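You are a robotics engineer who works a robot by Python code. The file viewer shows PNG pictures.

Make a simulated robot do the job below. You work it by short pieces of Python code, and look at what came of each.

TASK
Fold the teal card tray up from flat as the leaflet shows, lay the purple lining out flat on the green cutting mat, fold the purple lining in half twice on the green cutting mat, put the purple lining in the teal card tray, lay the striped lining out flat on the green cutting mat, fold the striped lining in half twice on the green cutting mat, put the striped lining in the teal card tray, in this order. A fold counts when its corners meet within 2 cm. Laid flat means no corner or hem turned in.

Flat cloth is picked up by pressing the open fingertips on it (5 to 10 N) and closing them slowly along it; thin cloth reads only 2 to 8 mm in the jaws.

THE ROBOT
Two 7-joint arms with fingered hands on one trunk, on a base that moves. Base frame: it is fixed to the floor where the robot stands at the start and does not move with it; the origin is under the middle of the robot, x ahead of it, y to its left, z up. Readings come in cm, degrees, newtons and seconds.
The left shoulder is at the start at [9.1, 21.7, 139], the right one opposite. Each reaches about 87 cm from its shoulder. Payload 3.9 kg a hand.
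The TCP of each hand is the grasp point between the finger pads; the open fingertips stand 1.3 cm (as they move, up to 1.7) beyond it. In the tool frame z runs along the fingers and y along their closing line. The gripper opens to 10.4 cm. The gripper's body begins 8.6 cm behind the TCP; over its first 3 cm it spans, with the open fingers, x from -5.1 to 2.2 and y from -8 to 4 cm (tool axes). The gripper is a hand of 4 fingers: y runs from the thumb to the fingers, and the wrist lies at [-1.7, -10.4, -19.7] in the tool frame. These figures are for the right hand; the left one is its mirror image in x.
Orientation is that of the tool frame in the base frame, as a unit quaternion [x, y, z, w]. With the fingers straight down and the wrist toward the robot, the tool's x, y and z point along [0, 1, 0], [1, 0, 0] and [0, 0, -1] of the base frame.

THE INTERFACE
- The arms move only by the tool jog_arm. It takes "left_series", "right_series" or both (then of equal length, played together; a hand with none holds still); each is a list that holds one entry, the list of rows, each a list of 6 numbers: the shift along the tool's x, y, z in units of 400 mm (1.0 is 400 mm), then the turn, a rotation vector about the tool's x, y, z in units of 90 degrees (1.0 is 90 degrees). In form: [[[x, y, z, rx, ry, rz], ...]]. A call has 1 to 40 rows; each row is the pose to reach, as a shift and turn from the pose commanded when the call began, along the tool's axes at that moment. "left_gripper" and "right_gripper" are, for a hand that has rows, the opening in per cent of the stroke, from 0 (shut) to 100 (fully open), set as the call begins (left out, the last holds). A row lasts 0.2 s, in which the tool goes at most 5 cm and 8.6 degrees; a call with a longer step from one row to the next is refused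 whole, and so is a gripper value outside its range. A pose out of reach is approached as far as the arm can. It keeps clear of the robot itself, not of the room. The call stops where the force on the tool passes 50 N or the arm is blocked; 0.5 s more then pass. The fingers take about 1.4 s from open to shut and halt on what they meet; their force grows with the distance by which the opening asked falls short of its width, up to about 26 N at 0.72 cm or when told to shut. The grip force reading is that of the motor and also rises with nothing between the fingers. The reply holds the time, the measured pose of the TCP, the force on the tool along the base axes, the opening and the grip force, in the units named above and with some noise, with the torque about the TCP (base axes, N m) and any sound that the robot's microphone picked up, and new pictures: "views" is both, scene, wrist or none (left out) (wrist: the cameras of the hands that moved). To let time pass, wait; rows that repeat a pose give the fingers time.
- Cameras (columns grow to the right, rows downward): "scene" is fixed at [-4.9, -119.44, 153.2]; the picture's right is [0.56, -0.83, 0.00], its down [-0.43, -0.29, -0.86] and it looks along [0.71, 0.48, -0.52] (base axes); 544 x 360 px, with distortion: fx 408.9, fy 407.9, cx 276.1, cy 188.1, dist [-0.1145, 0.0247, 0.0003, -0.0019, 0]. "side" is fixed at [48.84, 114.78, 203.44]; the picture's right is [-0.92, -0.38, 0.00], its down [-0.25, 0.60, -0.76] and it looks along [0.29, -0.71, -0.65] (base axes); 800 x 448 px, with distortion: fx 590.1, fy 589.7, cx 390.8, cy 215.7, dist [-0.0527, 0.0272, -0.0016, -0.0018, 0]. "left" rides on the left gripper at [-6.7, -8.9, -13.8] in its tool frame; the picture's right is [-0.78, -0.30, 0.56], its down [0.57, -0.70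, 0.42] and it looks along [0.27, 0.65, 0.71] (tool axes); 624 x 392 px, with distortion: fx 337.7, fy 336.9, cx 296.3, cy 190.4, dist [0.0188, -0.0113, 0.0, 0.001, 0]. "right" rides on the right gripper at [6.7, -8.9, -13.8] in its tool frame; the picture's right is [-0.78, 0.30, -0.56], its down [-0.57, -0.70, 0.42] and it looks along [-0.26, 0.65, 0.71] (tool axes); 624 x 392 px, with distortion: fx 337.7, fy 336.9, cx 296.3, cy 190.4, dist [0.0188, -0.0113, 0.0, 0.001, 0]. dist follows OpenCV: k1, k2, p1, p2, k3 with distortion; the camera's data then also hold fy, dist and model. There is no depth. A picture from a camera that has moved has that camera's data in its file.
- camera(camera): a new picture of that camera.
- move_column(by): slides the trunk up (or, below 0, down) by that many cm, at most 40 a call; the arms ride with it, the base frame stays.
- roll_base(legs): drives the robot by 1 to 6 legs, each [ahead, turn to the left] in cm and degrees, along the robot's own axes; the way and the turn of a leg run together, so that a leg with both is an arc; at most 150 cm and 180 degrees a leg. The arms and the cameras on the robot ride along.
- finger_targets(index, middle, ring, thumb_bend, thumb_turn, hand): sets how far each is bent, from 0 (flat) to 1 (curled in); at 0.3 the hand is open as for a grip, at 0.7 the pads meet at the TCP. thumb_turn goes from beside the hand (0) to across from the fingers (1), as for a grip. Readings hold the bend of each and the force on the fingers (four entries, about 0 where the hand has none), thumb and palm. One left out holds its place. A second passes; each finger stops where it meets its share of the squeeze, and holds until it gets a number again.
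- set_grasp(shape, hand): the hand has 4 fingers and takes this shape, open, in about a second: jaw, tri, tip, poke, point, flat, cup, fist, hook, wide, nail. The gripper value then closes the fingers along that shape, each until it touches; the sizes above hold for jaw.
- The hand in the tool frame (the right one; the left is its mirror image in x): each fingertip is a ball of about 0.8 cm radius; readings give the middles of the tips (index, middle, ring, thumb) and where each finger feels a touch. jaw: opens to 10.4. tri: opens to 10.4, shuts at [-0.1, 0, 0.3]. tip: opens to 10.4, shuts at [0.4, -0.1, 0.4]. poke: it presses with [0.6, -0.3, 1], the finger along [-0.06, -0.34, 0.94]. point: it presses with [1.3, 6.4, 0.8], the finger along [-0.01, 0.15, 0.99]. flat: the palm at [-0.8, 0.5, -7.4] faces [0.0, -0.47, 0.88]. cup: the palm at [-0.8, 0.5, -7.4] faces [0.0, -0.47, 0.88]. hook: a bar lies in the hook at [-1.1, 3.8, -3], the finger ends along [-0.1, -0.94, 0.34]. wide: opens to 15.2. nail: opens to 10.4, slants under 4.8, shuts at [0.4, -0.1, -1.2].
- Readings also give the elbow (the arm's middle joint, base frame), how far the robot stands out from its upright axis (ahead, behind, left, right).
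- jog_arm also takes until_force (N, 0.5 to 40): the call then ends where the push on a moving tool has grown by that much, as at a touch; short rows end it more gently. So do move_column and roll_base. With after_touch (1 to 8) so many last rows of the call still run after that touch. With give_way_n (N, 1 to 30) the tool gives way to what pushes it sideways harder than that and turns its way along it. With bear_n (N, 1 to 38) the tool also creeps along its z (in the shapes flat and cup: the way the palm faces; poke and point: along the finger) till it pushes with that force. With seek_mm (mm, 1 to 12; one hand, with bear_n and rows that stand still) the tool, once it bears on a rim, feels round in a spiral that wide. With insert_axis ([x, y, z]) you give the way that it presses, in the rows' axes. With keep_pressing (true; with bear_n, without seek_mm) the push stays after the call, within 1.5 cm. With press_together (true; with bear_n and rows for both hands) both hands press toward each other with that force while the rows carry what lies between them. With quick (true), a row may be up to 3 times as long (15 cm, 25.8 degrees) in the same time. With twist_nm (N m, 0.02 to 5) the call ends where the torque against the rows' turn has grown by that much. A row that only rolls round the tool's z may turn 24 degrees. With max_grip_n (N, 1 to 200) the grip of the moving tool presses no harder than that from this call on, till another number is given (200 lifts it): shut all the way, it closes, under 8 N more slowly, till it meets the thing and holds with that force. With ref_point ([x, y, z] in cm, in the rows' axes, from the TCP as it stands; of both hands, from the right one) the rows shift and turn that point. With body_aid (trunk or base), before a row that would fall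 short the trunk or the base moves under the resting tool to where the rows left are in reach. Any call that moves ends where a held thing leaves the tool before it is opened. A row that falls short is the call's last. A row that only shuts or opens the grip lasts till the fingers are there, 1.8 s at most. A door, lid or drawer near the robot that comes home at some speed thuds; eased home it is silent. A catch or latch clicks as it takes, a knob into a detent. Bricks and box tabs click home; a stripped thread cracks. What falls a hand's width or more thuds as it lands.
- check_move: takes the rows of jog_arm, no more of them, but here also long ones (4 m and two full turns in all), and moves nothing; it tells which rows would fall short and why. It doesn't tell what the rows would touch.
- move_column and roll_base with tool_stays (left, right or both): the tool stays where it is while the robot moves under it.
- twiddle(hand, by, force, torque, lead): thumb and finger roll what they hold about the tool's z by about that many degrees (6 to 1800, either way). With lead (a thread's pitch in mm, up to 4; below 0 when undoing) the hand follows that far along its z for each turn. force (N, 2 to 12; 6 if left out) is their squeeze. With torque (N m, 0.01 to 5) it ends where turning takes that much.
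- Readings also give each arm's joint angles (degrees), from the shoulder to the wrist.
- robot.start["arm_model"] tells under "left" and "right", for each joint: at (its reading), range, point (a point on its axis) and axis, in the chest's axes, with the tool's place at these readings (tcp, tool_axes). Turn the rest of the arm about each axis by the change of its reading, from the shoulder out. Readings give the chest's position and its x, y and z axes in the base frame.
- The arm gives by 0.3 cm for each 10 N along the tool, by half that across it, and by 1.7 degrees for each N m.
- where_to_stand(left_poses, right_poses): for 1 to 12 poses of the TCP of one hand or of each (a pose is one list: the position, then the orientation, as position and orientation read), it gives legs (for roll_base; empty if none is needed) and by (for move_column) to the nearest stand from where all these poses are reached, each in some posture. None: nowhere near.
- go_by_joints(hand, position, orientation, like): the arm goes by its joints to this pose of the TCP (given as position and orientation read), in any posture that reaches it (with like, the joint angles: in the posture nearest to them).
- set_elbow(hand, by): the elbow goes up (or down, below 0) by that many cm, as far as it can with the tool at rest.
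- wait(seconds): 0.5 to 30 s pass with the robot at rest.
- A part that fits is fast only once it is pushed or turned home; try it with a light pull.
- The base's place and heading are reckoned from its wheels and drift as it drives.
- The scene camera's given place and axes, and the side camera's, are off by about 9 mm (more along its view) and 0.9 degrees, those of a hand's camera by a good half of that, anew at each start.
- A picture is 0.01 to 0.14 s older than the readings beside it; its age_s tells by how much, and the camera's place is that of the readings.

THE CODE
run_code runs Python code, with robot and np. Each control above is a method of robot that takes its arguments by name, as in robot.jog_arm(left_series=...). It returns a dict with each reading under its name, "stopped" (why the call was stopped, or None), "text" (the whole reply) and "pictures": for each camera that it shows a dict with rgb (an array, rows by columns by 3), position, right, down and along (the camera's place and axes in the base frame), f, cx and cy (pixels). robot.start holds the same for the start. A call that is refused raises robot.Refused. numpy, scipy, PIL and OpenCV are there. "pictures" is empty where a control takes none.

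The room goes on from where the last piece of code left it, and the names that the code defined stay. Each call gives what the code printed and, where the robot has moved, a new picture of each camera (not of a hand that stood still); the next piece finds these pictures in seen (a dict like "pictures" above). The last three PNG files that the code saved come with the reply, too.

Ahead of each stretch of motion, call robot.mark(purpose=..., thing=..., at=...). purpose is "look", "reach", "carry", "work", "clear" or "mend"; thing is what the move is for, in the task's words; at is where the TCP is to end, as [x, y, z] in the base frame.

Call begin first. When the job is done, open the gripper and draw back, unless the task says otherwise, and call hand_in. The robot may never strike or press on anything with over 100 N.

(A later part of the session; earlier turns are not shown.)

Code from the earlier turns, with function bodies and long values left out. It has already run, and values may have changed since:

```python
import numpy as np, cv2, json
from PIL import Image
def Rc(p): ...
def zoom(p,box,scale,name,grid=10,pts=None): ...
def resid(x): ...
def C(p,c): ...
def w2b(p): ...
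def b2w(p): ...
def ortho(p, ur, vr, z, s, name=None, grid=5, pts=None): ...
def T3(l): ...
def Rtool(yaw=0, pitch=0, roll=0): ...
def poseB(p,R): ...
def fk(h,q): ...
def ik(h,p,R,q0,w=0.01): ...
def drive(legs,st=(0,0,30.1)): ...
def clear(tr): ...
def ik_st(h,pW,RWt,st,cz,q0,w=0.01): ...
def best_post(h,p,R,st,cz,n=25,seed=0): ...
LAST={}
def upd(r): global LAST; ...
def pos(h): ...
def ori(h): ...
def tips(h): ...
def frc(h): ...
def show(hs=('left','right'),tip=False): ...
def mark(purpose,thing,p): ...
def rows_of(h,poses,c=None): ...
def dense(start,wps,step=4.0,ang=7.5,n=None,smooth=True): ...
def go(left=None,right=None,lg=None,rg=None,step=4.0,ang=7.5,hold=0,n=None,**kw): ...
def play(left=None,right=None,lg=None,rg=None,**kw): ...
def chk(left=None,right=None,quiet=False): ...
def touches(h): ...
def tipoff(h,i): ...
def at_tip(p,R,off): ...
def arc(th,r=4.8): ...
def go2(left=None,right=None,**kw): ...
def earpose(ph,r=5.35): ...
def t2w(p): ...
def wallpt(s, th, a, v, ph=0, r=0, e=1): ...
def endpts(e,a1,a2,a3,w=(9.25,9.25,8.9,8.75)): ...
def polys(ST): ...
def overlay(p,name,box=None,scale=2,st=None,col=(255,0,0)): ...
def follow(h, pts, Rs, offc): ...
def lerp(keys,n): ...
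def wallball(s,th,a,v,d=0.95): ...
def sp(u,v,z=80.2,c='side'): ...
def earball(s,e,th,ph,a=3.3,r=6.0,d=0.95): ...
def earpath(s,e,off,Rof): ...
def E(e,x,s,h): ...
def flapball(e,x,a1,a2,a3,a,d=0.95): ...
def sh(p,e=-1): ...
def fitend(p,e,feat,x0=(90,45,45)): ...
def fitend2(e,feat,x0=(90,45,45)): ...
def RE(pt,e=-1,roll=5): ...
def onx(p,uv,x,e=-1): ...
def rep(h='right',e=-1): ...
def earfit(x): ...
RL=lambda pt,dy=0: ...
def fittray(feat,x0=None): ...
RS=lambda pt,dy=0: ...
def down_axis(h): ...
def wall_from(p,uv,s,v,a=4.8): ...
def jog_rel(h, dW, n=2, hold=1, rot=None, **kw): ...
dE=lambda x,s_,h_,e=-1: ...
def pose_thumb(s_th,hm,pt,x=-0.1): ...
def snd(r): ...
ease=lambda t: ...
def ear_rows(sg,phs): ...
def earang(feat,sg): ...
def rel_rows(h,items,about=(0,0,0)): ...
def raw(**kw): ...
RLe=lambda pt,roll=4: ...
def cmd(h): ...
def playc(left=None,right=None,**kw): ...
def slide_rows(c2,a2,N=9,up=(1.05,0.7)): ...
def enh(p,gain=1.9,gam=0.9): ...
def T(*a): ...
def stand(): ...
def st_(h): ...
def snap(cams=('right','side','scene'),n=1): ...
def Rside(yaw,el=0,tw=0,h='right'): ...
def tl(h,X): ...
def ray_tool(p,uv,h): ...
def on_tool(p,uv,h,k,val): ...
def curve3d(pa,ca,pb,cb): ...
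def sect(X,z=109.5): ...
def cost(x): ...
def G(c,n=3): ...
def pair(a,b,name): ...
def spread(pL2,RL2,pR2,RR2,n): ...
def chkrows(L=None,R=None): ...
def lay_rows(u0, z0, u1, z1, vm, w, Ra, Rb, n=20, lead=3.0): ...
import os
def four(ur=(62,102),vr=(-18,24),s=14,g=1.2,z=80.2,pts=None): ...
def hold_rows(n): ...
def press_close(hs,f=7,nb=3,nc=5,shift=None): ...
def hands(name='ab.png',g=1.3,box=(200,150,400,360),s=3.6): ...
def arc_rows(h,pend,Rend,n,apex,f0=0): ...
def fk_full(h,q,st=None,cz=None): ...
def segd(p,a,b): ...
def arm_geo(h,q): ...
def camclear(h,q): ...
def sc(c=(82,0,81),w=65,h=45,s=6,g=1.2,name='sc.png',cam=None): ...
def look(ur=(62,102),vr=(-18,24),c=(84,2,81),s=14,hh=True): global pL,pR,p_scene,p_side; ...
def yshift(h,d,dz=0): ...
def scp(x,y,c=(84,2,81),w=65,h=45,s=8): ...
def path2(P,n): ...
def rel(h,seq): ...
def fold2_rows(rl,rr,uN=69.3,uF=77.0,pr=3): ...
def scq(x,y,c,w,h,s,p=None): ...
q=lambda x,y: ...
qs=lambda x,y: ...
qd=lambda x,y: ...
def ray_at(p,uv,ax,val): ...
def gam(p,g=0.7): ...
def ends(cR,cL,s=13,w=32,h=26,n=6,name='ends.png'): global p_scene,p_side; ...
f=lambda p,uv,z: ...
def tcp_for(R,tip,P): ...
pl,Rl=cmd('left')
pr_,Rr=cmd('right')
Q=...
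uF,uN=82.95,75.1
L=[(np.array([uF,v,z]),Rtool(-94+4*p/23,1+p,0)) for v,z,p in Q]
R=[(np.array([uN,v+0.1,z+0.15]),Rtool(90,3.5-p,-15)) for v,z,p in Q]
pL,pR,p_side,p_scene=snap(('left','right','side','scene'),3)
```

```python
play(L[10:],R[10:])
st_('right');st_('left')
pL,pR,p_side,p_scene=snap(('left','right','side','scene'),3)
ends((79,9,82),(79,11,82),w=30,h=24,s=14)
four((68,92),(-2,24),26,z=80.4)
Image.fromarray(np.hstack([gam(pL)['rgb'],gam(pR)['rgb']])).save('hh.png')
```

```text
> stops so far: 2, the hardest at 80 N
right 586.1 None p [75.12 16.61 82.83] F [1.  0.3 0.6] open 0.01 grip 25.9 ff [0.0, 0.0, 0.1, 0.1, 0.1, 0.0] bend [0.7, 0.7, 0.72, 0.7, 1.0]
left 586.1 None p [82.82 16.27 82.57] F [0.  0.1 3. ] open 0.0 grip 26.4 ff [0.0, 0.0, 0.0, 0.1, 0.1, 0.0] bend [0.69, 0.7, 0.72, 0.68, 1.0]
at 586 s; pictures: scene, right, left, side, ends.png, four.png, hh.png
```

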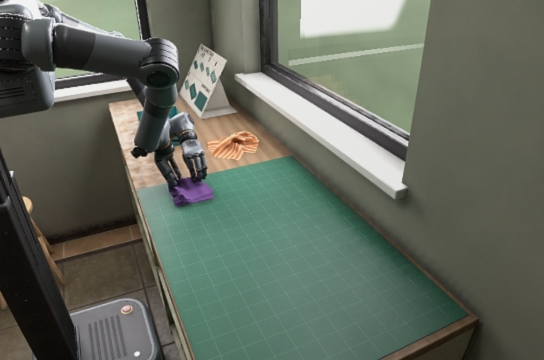

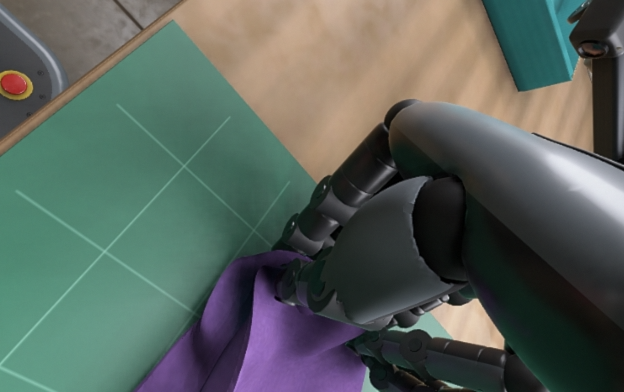

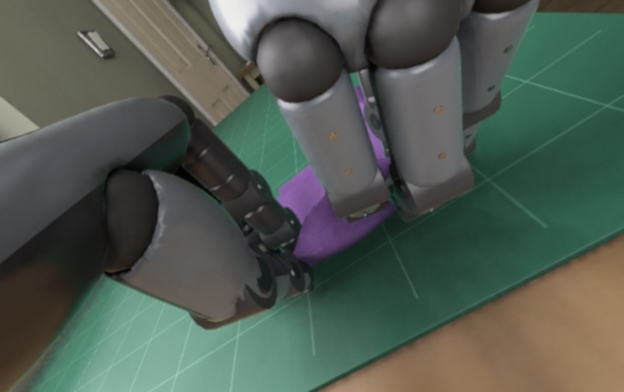

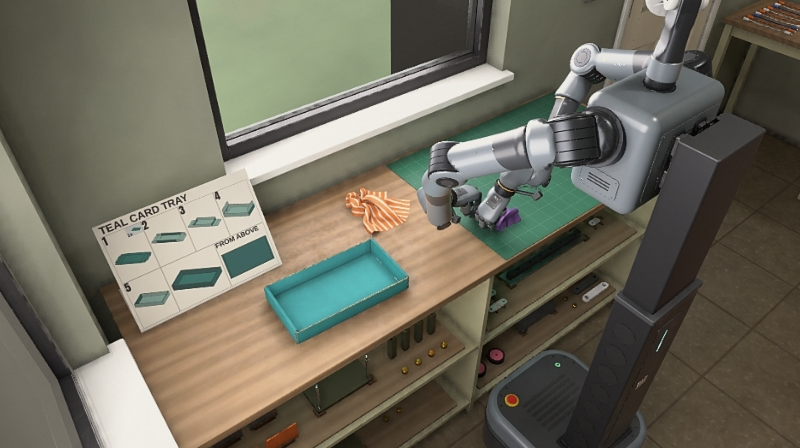

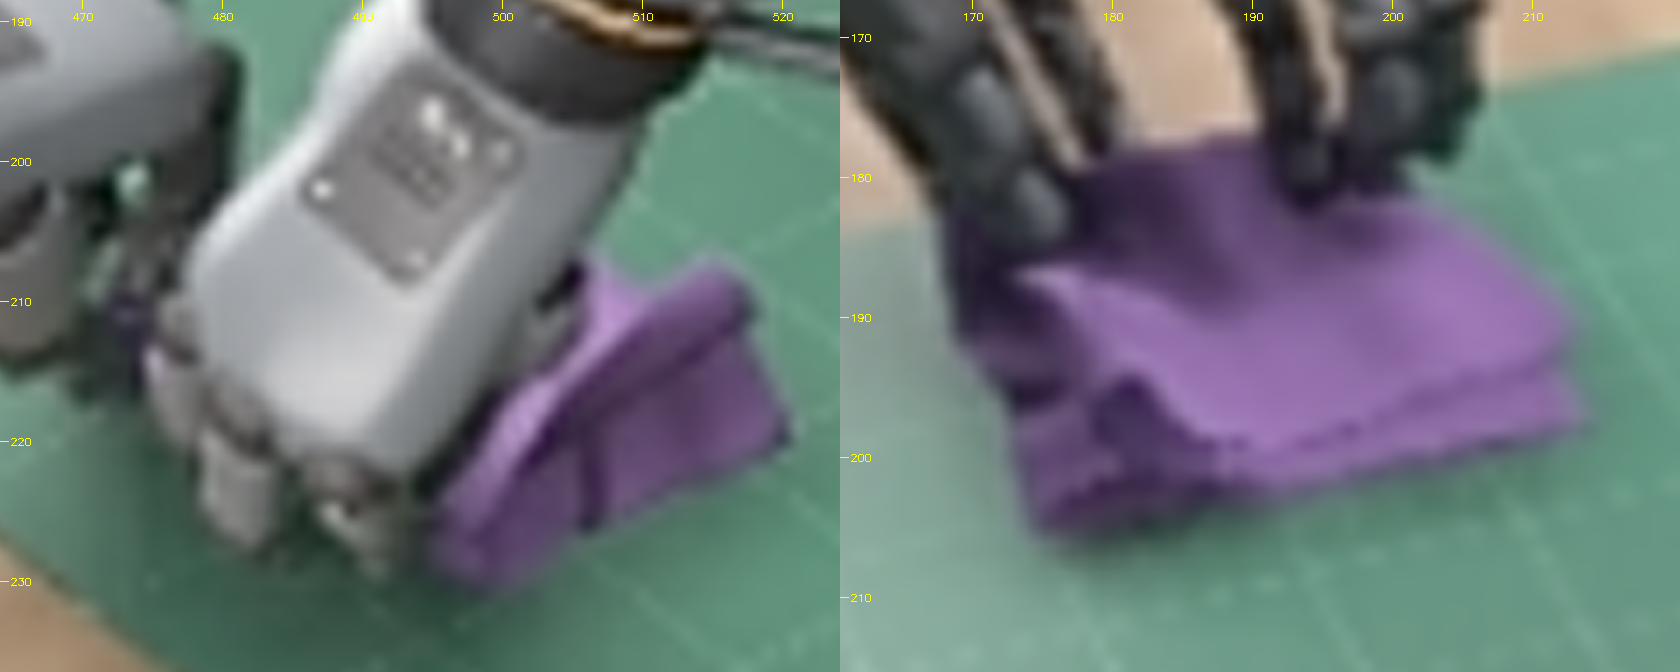

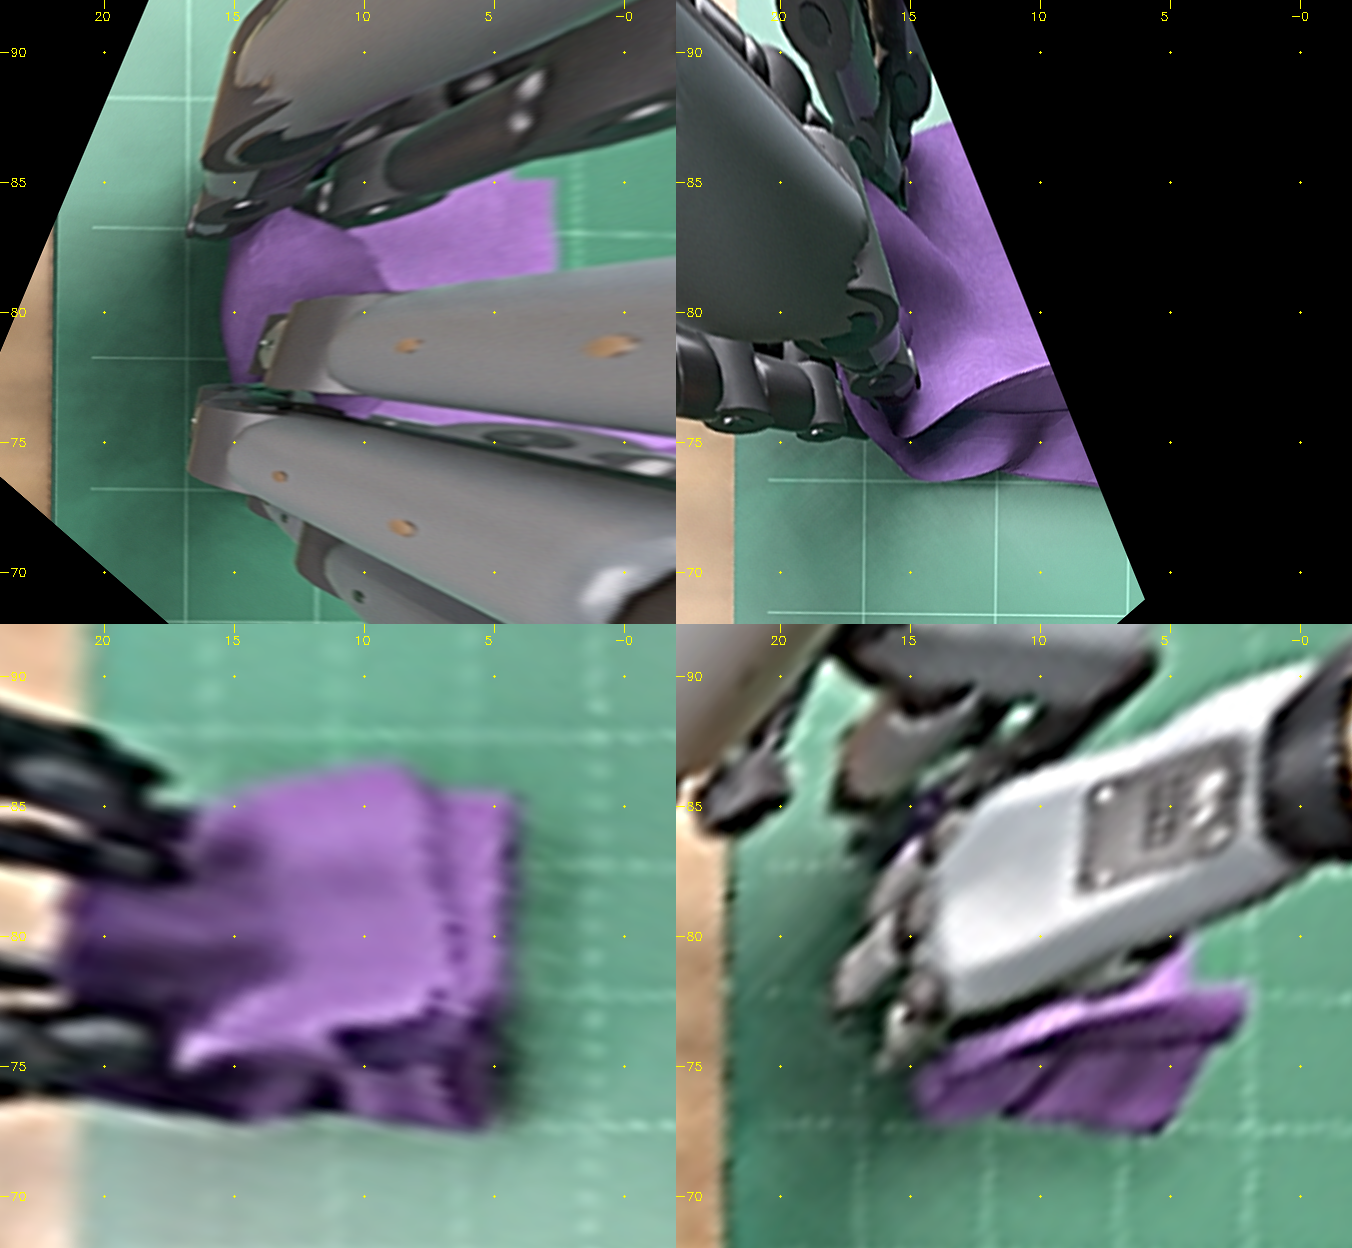

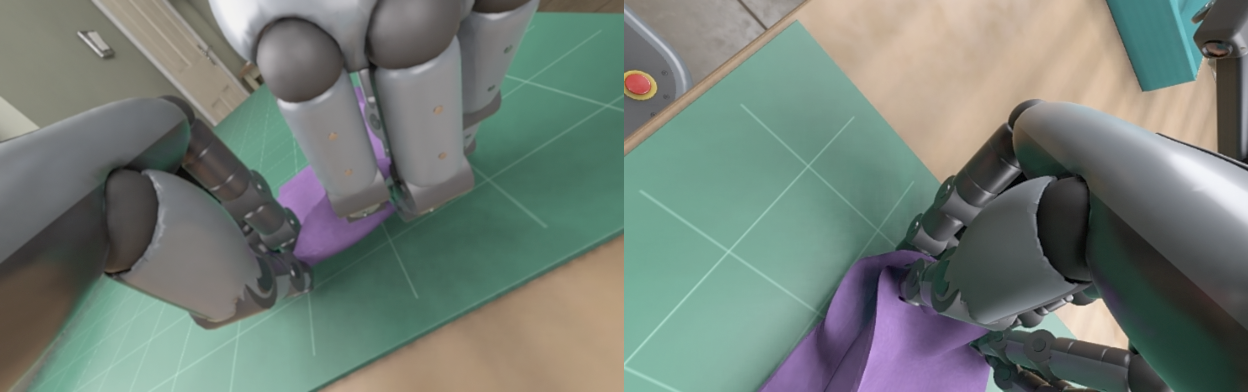

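```python
seq=[(0,0,0),(0,0.3,0.15),(0,1.2,0.8),(0,2.2,2.0),(0,2.7,4.2)]
Ls=rel('left',seq);Rs=rel('right',seq)
Ls+=dense(Ls[-1],[([84,24,93],Rtool(-90,12,0))],3,7.5,4)
Rs+=dense(Rs[-1],[([77,12,92],Rtool(88,-5,-10)),([84,2,91],Rtool(80,12,-4))],3.5,7.5)
Ls+=[Ls[-1]]*(len(Rs)-len(Ls))
print(len(Ls),chkrows(Ls,Rs))
mark('clear','purple lining',Rs[-1][0])
play(Ls,Rs,lg=24,rg=24)
pL,pR,p_side,p_scene=snap(('left','right','side','scene'),3)
four((68,92),(-2,24),26,z=80.6)
Image.fromarray(np.hstack([gam(pL,0.9)['rgb'],gam(pR,0.9)['rgb']])).save('hh.png')
```

```text
12 True
  > stops so far: 2, the hardest at 80 N
at 590 s; pictures: scene, right, left, side, four.png, hh.png
```

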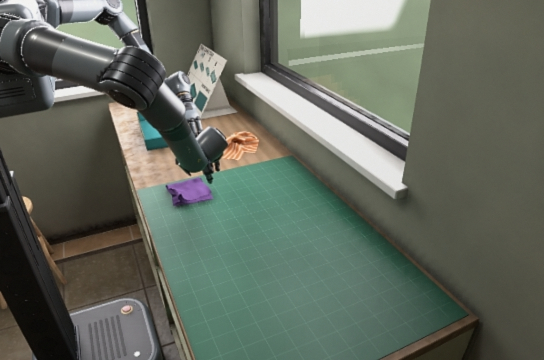

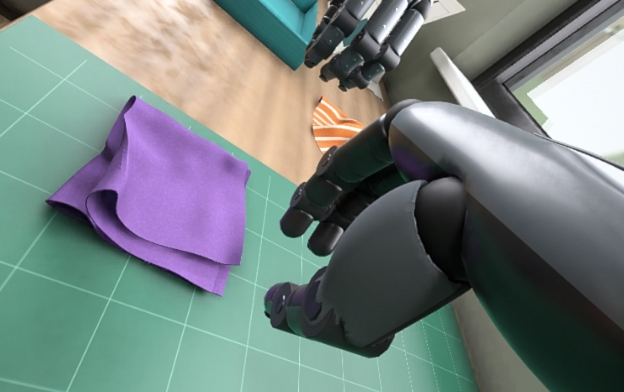

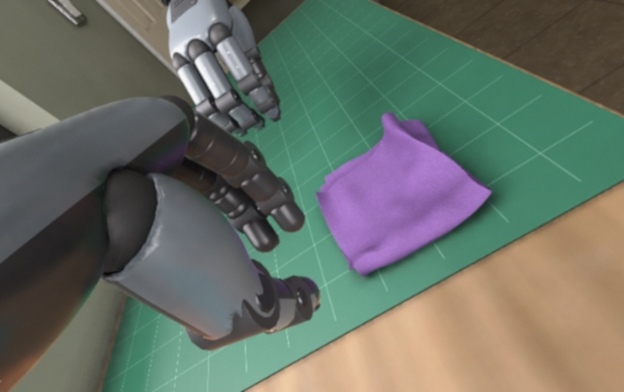

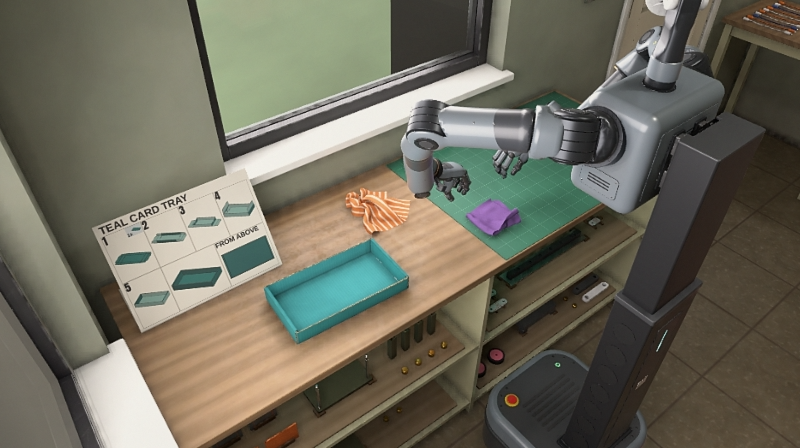

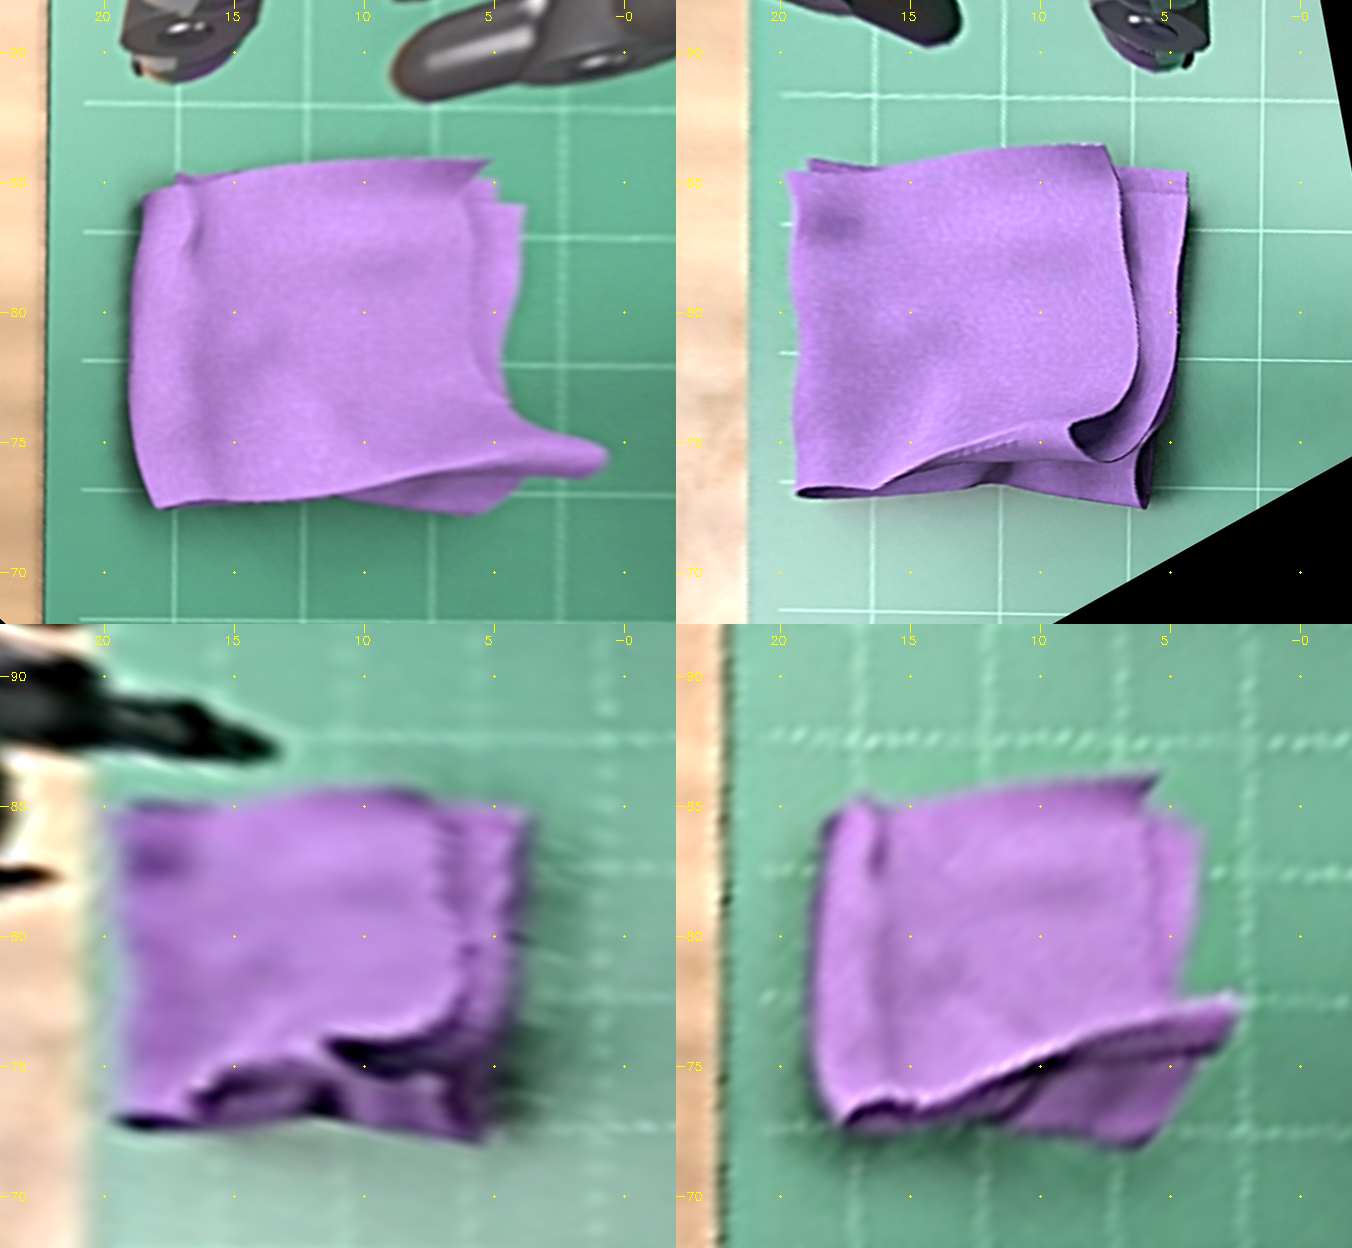

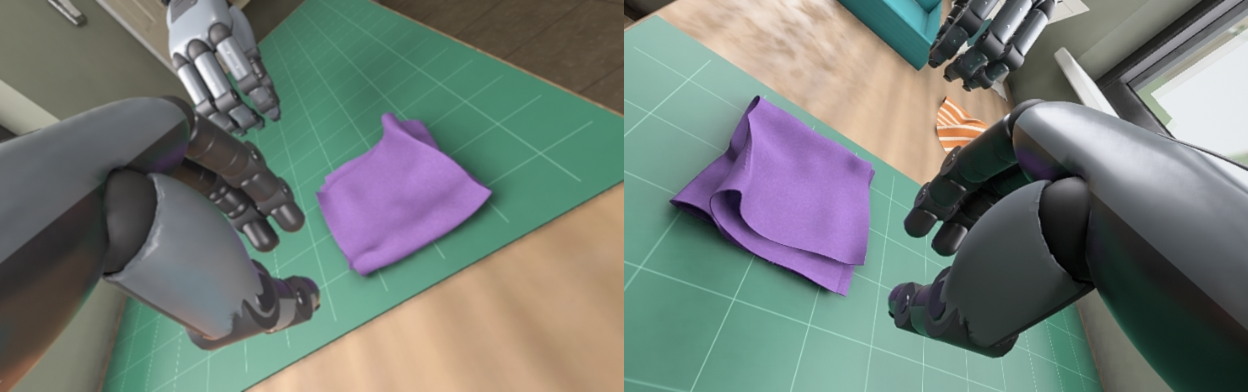

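```python
pL=G('left',6);pR=G('right',6)
zoom(gam(pL,0.9),(295,150,365,220),12,'a1.png',10);zoom(gam(pR,0.9),(185,235,255,305),12,'a2.png',10)
pair('a1.png','a2.png','ab.png');os.remove('a1.png');os.remove('a2.png')
zoom(gam(pR,0.8),(30,80,270,310),4.5,'b.png',20)
```

```text
at 590 s; pictures: ab.png, b.png
```

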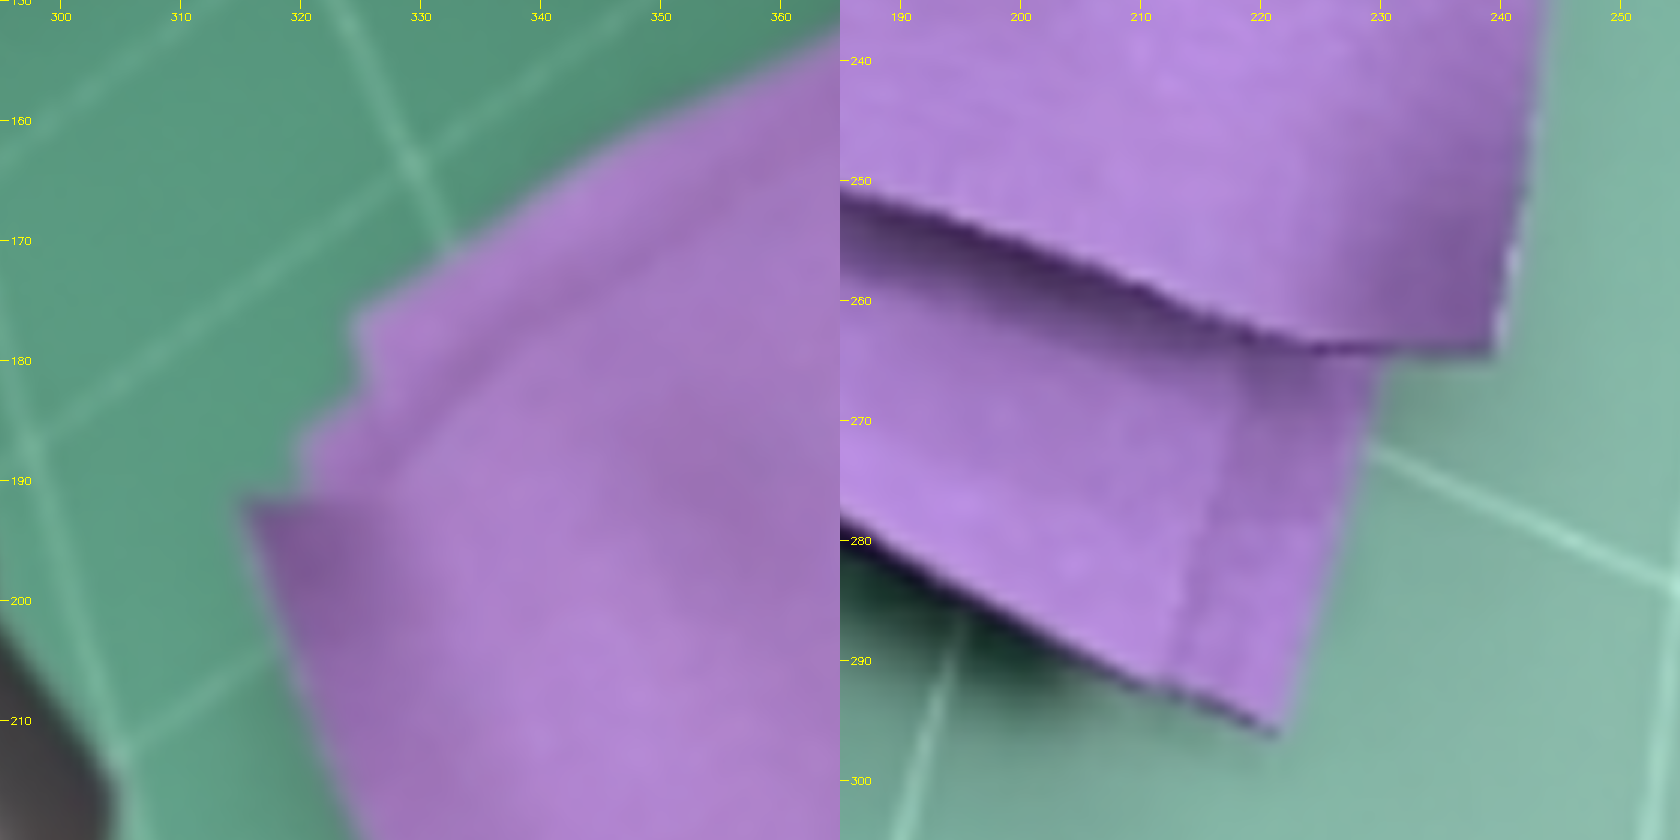

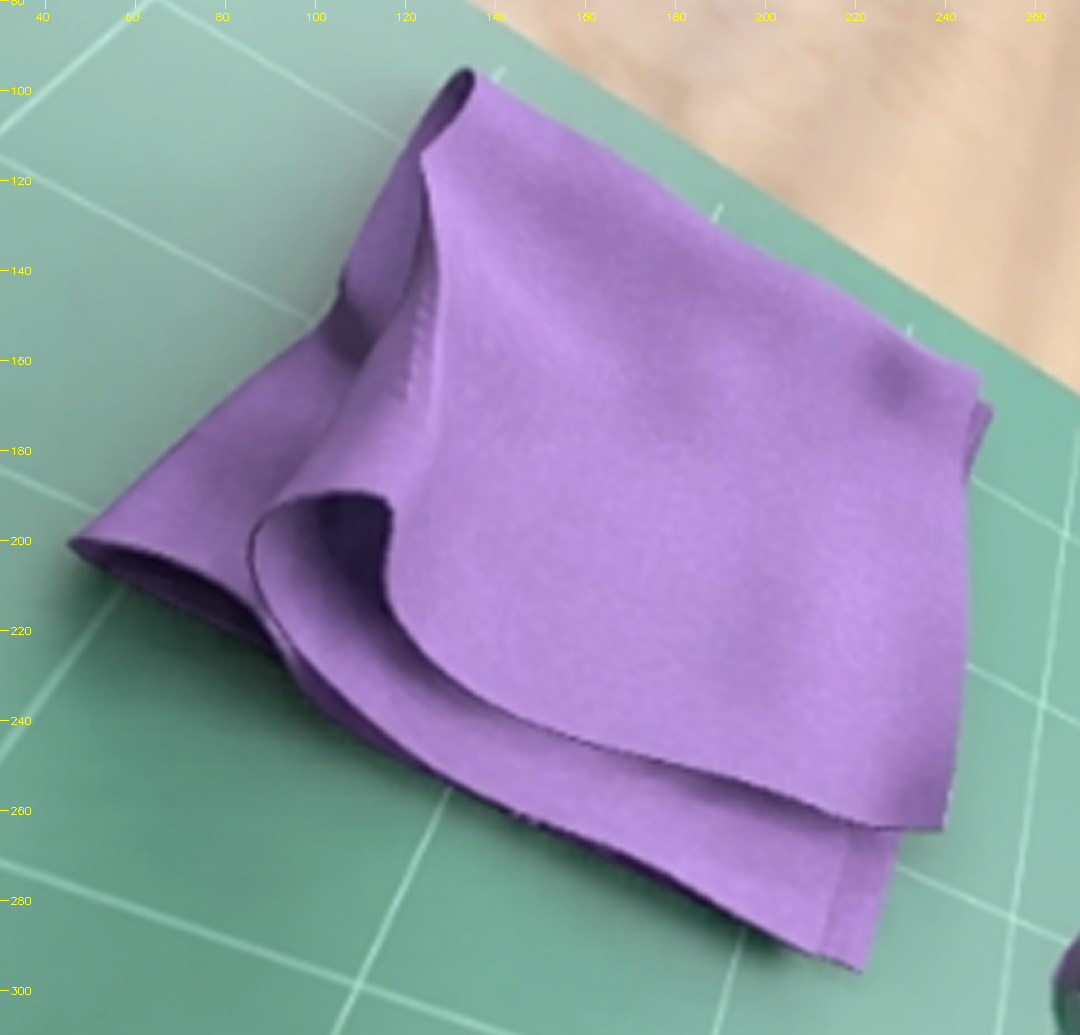

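```python
print('R-top',T((pL,(314.5,191)),(pR,(239.7,264.7))))
print('2nd',T((pL,(323.8,176.5)),(pR,(212,292.5))))
print('3rd',T((pL,(319.3,186.5)),(pR,(221.8,296.4))))
print('loop',T((pL,(388,113)),(pR,(108,189))))
print('centre',T((pL,(492,192)),(pR,(134,95))))
print('Lnear',T((pR,(45,200.5)),(p_scene,(174.5,206))))
```

```text
R-top (array([85.6,  6.6, 81.9]), array([[-1.4,  0.3],
       [-2. , -0.5]]))
2nd (array([84.2,  4.1, 80.9]), array([[-1.4,  0.4],
       [-2.3, -0.6]]))
3rd (array([85.4,  4.4, 80.4]), array([[-1.3,  0.3],
       [-2. , -0.5]]))
loop (array([74.7,  6.2, 84. ]), array([[-2.2,  1.6],
       [-4.1, -2.3]]))
centre (array([72.8, 18.6, 81.3]), array([[-2.6,  1.7],
       [-2.1, -1.8]]))
Lnear (array([72.5,  6.5, 79.6]), array([[ 1.7,  1.9],
       [-0.5, -0.1]]))
at 590 s; pictures: none, as the robot has not moved
```

```python
top=[(239.7,264.7),(224,264),(200,255.5),(170,248),(145,239.5),(127,228),(117,214),(116,202),(116.5,192)]
bot=[(108,189),(97,191),(88,197),(86,206),(91,221),(103,236),(125,252),(160,268),(190,282),(212,292.5)]
A=[ray_at(pR,q,1,v) for q,v in zip(top,np.linspace(6.6,6.2,len(top)))]+[ray_at(pR,q,1,v) for q,v in zip(bot,np.linspace(6.1,4.1,len(bot)))]
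A=np.array(A);s=np.r_[0,np.cumsum(np.linalg.norm(np.diff(A,axis=0),axis=1))]
for a,t in zip(A,s): print(a,round(t,1))
p_side=G('side',8);p_scene=G('scene',8)
ends((79,10,82),(79,11,82),w=32,h=24,s=13,n=8)
print(b2w(np.array(pR['position'])),b2w(np.array(pL['position'])))
```

```text
[85.7  6.6 81.9] 0.0
[84.7  6.6 81.2] 1.2
[82.7  6.5 81.1] 3.2
[80.6  6.4 80.5] 5.4
[78.8  6.4 80.3] 7.2
[77.3  6.4 80.8] 8.8
[76.2  6.3 81.9] 10.4
[75.8  6.2 83.1] 11.6
[75.4  6.2 84. ] 12.6
[75.   6.1 84.1] 13.0
[74.5  5.9 83.8] 13.7
[74.3  5.7 83.2] 14.3
[74.5  5.4 82.6] 15.0
[75.1  5.2 81.7] 16.1
[76.2  5.  81. ] 17.4
[77.9  4.8 80.6] 19.2
[80.3  4.5 80.7] 21.6
[82.6  4.3 80.9] 23.9
[84.4  4.1 81. ] 25.7
[ 74.3885639   -7.85653057 102.3029449 ] [ 77.27821468  35.68194504 104.09289787]
at 590 s; pictures: ends.png
```

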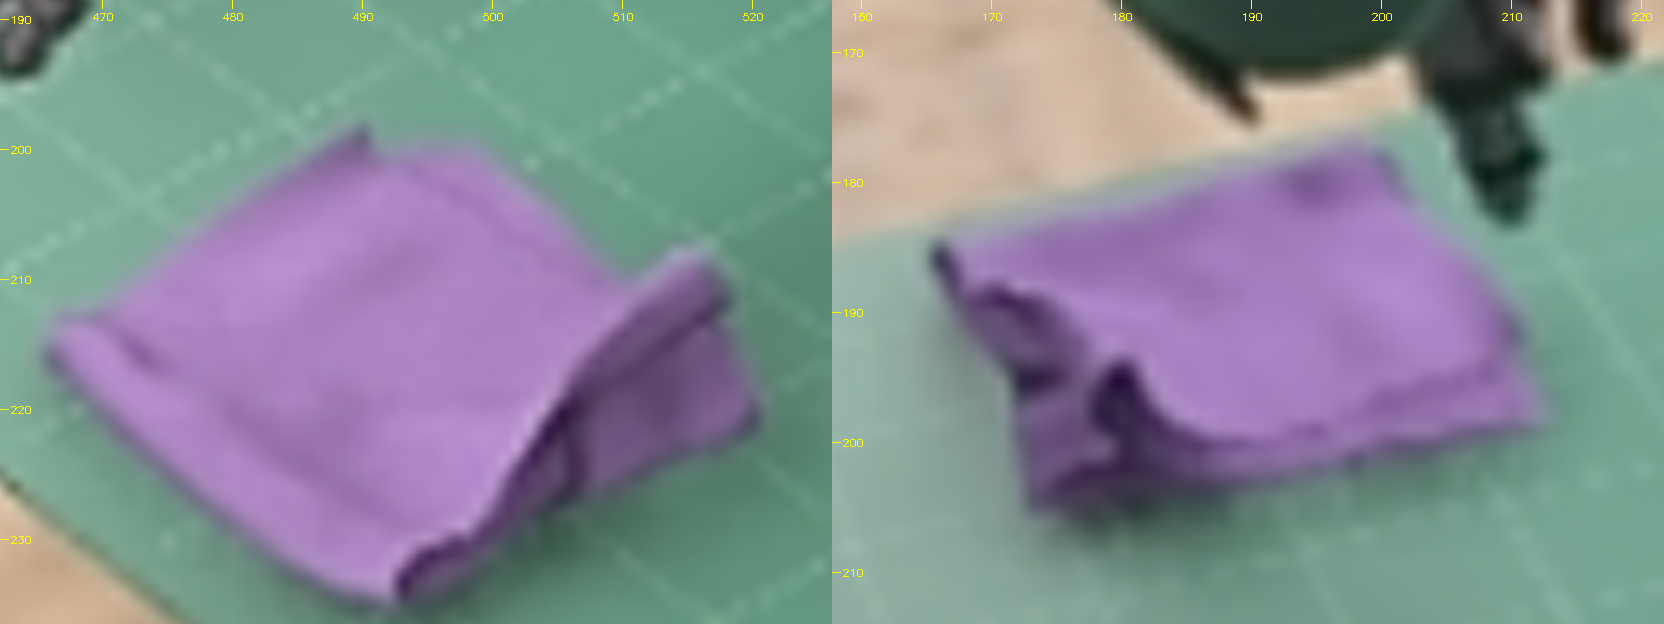

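```python
Rp=Rtool(80,-10,-5)
tI=np.array(LAST['right_fingertips'][0]);print(tI)
p0=tcp_for(Rp,tI,[83.7,4.55,82.1])
RLg=Rtool(4,1,0)
Ls=dense(cmd('left'),[([78,18,92],Rtool(-45,6,0)),([74.8,8.5,89],Rtool(0,1,0)),([74.75,7.7,85.8],RLg)],3,7.5)
Rs=dense(cmd('right'),[(p0+[0,-0.5,3],Rp),(p0,Rp)],3,7.5,len(Ls))
print(len(Ls),len(Rs),chkrows(Ls,Rs),p0)
mark('mend','purple lining',[74.7,7.7,83])
play(Ls,Rs,lg=33)
go(right=[(p0-[0,0,1.2],Rp)],step=0.2,until_force=3.0)
st_('right');print(np.round(tips('right'),2))
go(left=[([74.75,7.7,83.1],RLg)],step=1.3)
st_('left');print(np.round(tips('left'),2))
pL,pR,p_side,p_scene=snap(('left','right','side','scene'),3)
Image.fromarray(np.hstack([gam(pL,0.8)['rgb'],gam(pR,0.8)['rgb']])).save('hh.png')
```

```text
[0.8  1.97 0.48]
14 14 True [84.12328032  2.60197347 82.98166116]
  > stops so far: 2, the hardest at 80 N
  > stops so far: 2, the hardest at 80 N
  > stopped in row 6 (right hand): the force on the tool changed by as much as was asked; the commanded pose now lies on the row's line, as far along as the tool got
right 595.1 stopped in row 6 (right hand): the force on the tool changed by as much as was asked; the commanded pose now lies on the row's line, as far along as the tool got p [84.09  2.71 81.93] F [0.4 0.  0.7] open 2.56 grip 0.1 ff [0.0, 0.0, 0.0, 0.0, 0.0, 0.1] bend [0.61, 0.6, 0.61, 0.6, 1.0]
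[[83.66  4.65 81.05]
 [85.55  4.43 81.37]
 [87.46  4.1  81.8 ]
 [83.82  0.65 81.93]]
  > stops so far: 2, the hardest at 80 N
left 596.2 None p [74.51  7.81 83.08] F [-0.2  0.1 -0.7] open 3.54 grip 0.1 ff [0.0, 0.0, 0.0, 0.1, 0.0, 0.1] bend [0.57, 0.57, 0.57, 0.56, 1.0]
[[77.16  7.1  82.77]
 [76.93  9.08 82.72]
 [76.8  11.17 83.11]
 [71.84  7.6  82.85]]
at 596 s; pictures: scene, right, left, side, hh.png
```

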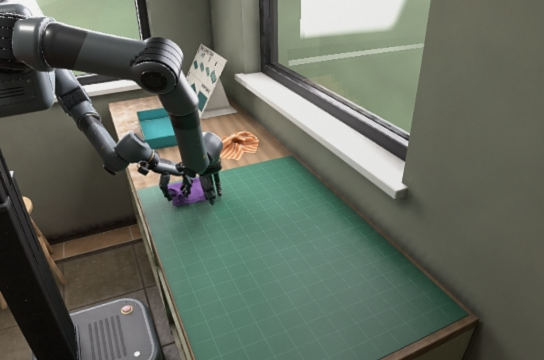

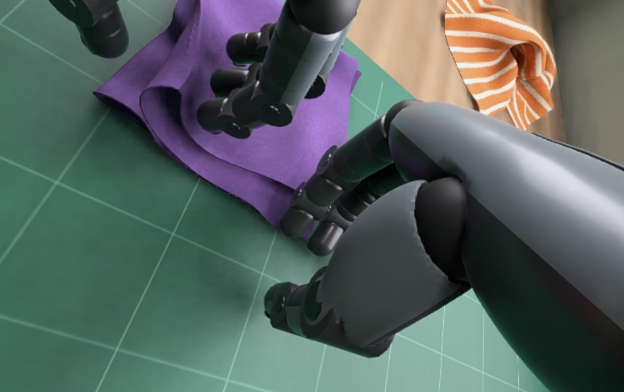

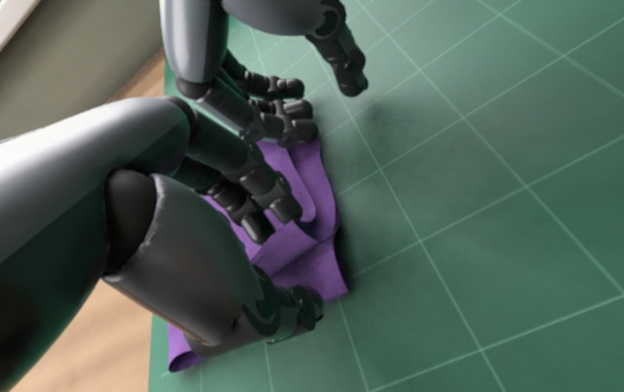

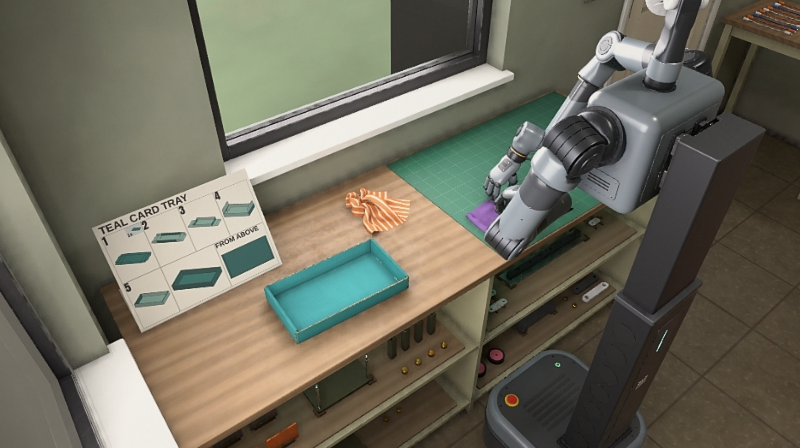

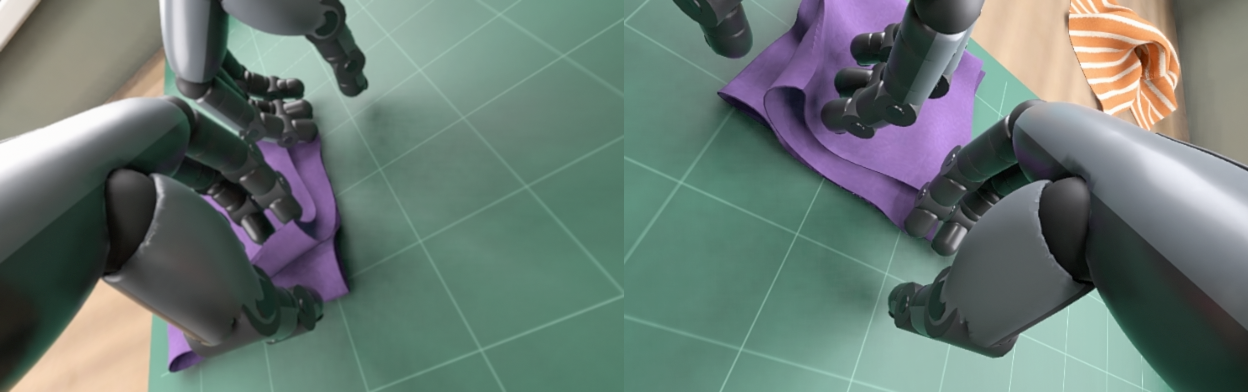

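```python
raw(right_series=hold_rows(4),bear_n=4,keep_pressing=True)
st_('right');print(np.round(tips('right'),2))
rows=[[0,-0.7*min(1,(k+1)/4)/40,0,0,0,0] for k in range(6)]
raw(left_series=[rows],left_gripper=0.)
st_('left');st_('right')
pL,pR=snap(('left','right'),3)
Image.fromarray(np.hstack([gam(pL,0.8)['rgb'],gam(pR,0.8)['rgb']])).save('h0.png')
go(left=[([73.2,7.5,82.6],Rtool(2,20,0))],n=5,until_force=4)
st_('left');st_('right')
pL,pR=snap(('left','right'),3)
Image.fromarray(np.hstack([gam(pL,0.8)['rgb'],gam(pR,0.8)['rgb']])).save('hh.png')
```

```text
> stops so far: 2, the hardest at 80 N
right 597.1 None p [84.05  2.88 81.99] F [-0.5 -0.3  4.4] open 2.52 grip 0.0 ff [0.0, 0.0, 0.0, 0.0, 0.0, 0.0] bend [0.61, 0.6, 0.61, 0.6, 1.0]
[[83.66  4.81 81.21]
 [85.51  4.6  81.43]
 [87.42  4.27 81.86]
 [83.78  0.82 81.98]]
  > stops so far: 2, the hardest at 80 N
left 598.9 None p [73.94  7.6  82.97] F [ 0.2  0.4 -0.4] open 0.0 grip 4.5 ff [0.0, 0.0, 0.0, 0.0, 0.1, 0.1] bend [0.7, 0.71, 0.72, 0.7, 1.0]
right 598.9 None p [84.02  2.68 82.06] F [-0.3 -1.1  4.3] open 2.61 grip 0.1 ff [0.0, 0.1, 0.1, 0.1, 0.0, 0.1] bend [0.61, 0.6, 0.61, 0.6, 1.0]
  > stops so far: 2, the hardest at 80 N
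left 601.2 None p [73.14  7.6  82.54] F [-0.5 -0.9  0.2] open 0.0 grip 26.9 ff [0.1, 0.1, 0.0, 0.0, 0.0, 0.1] bend [0.7, 0.71, 0.72, 0.7, 1.0]
right 601.2 None p [84.02  2.67 82.05] F [-0.2 -0.4  4.6] open 2.64 grip 0.0 ff [0.0, 0.0, 0.1, 0.1, 0.1, 0.1] bend [0.6, 0.6, 0.61, 0.6, 1.0]
at 601 s; pictures: scene, left, side, h0.png, hh.png
```

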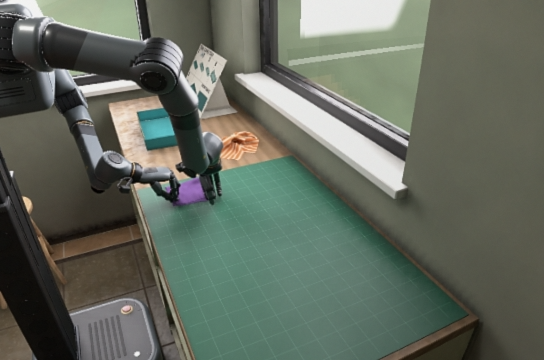

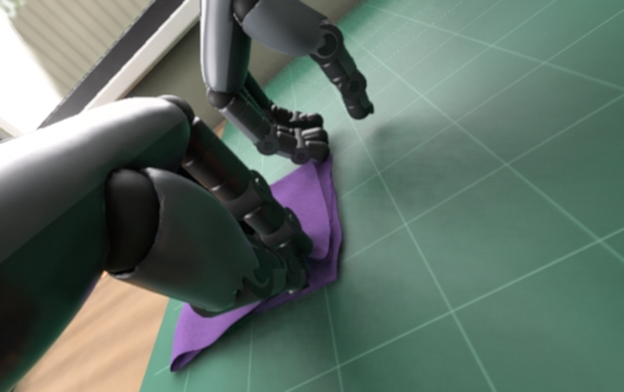

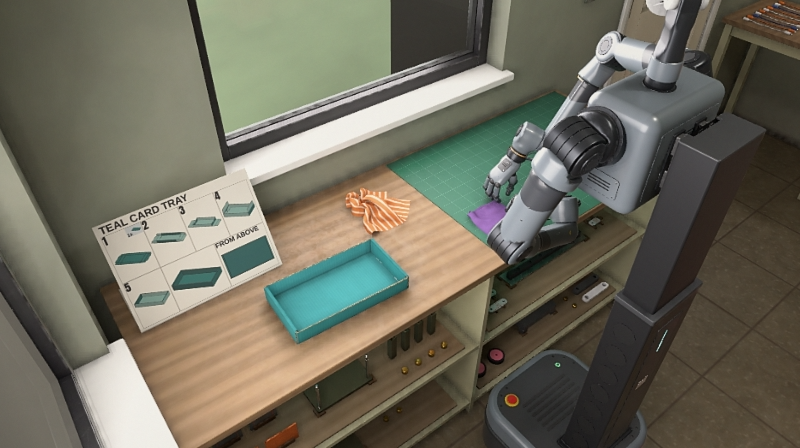

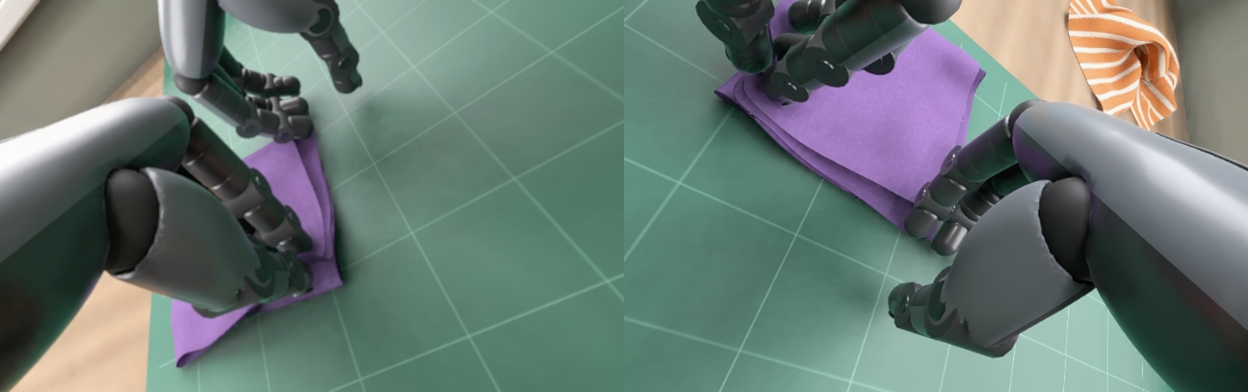

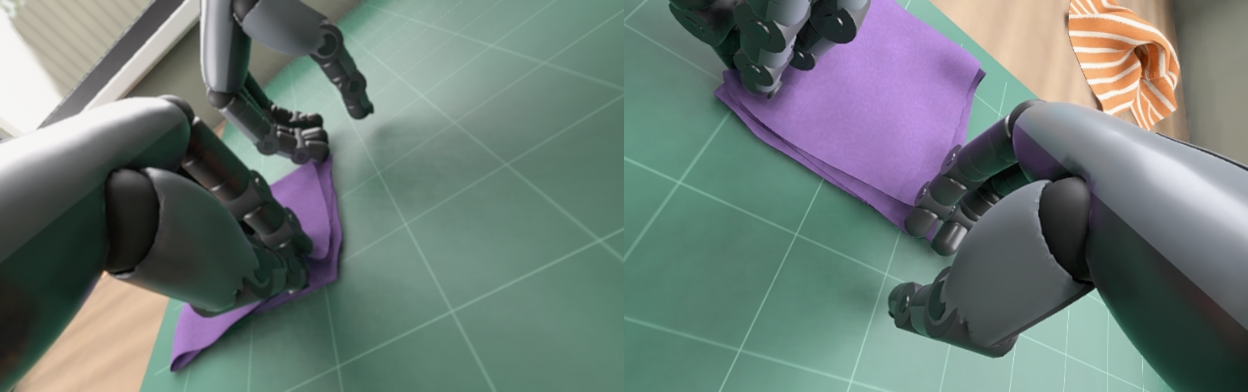

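```python
pL,pR,p_side,p_scene=snap(('left','right','side','scene'),5)
four((68,92),(-2,24),26,z=81.0)
zoom(gam(pR,0.8),(200,120,360,270),6,'b.png',20)
```

```text
at 601 s; pictures: four.png, b.png
```

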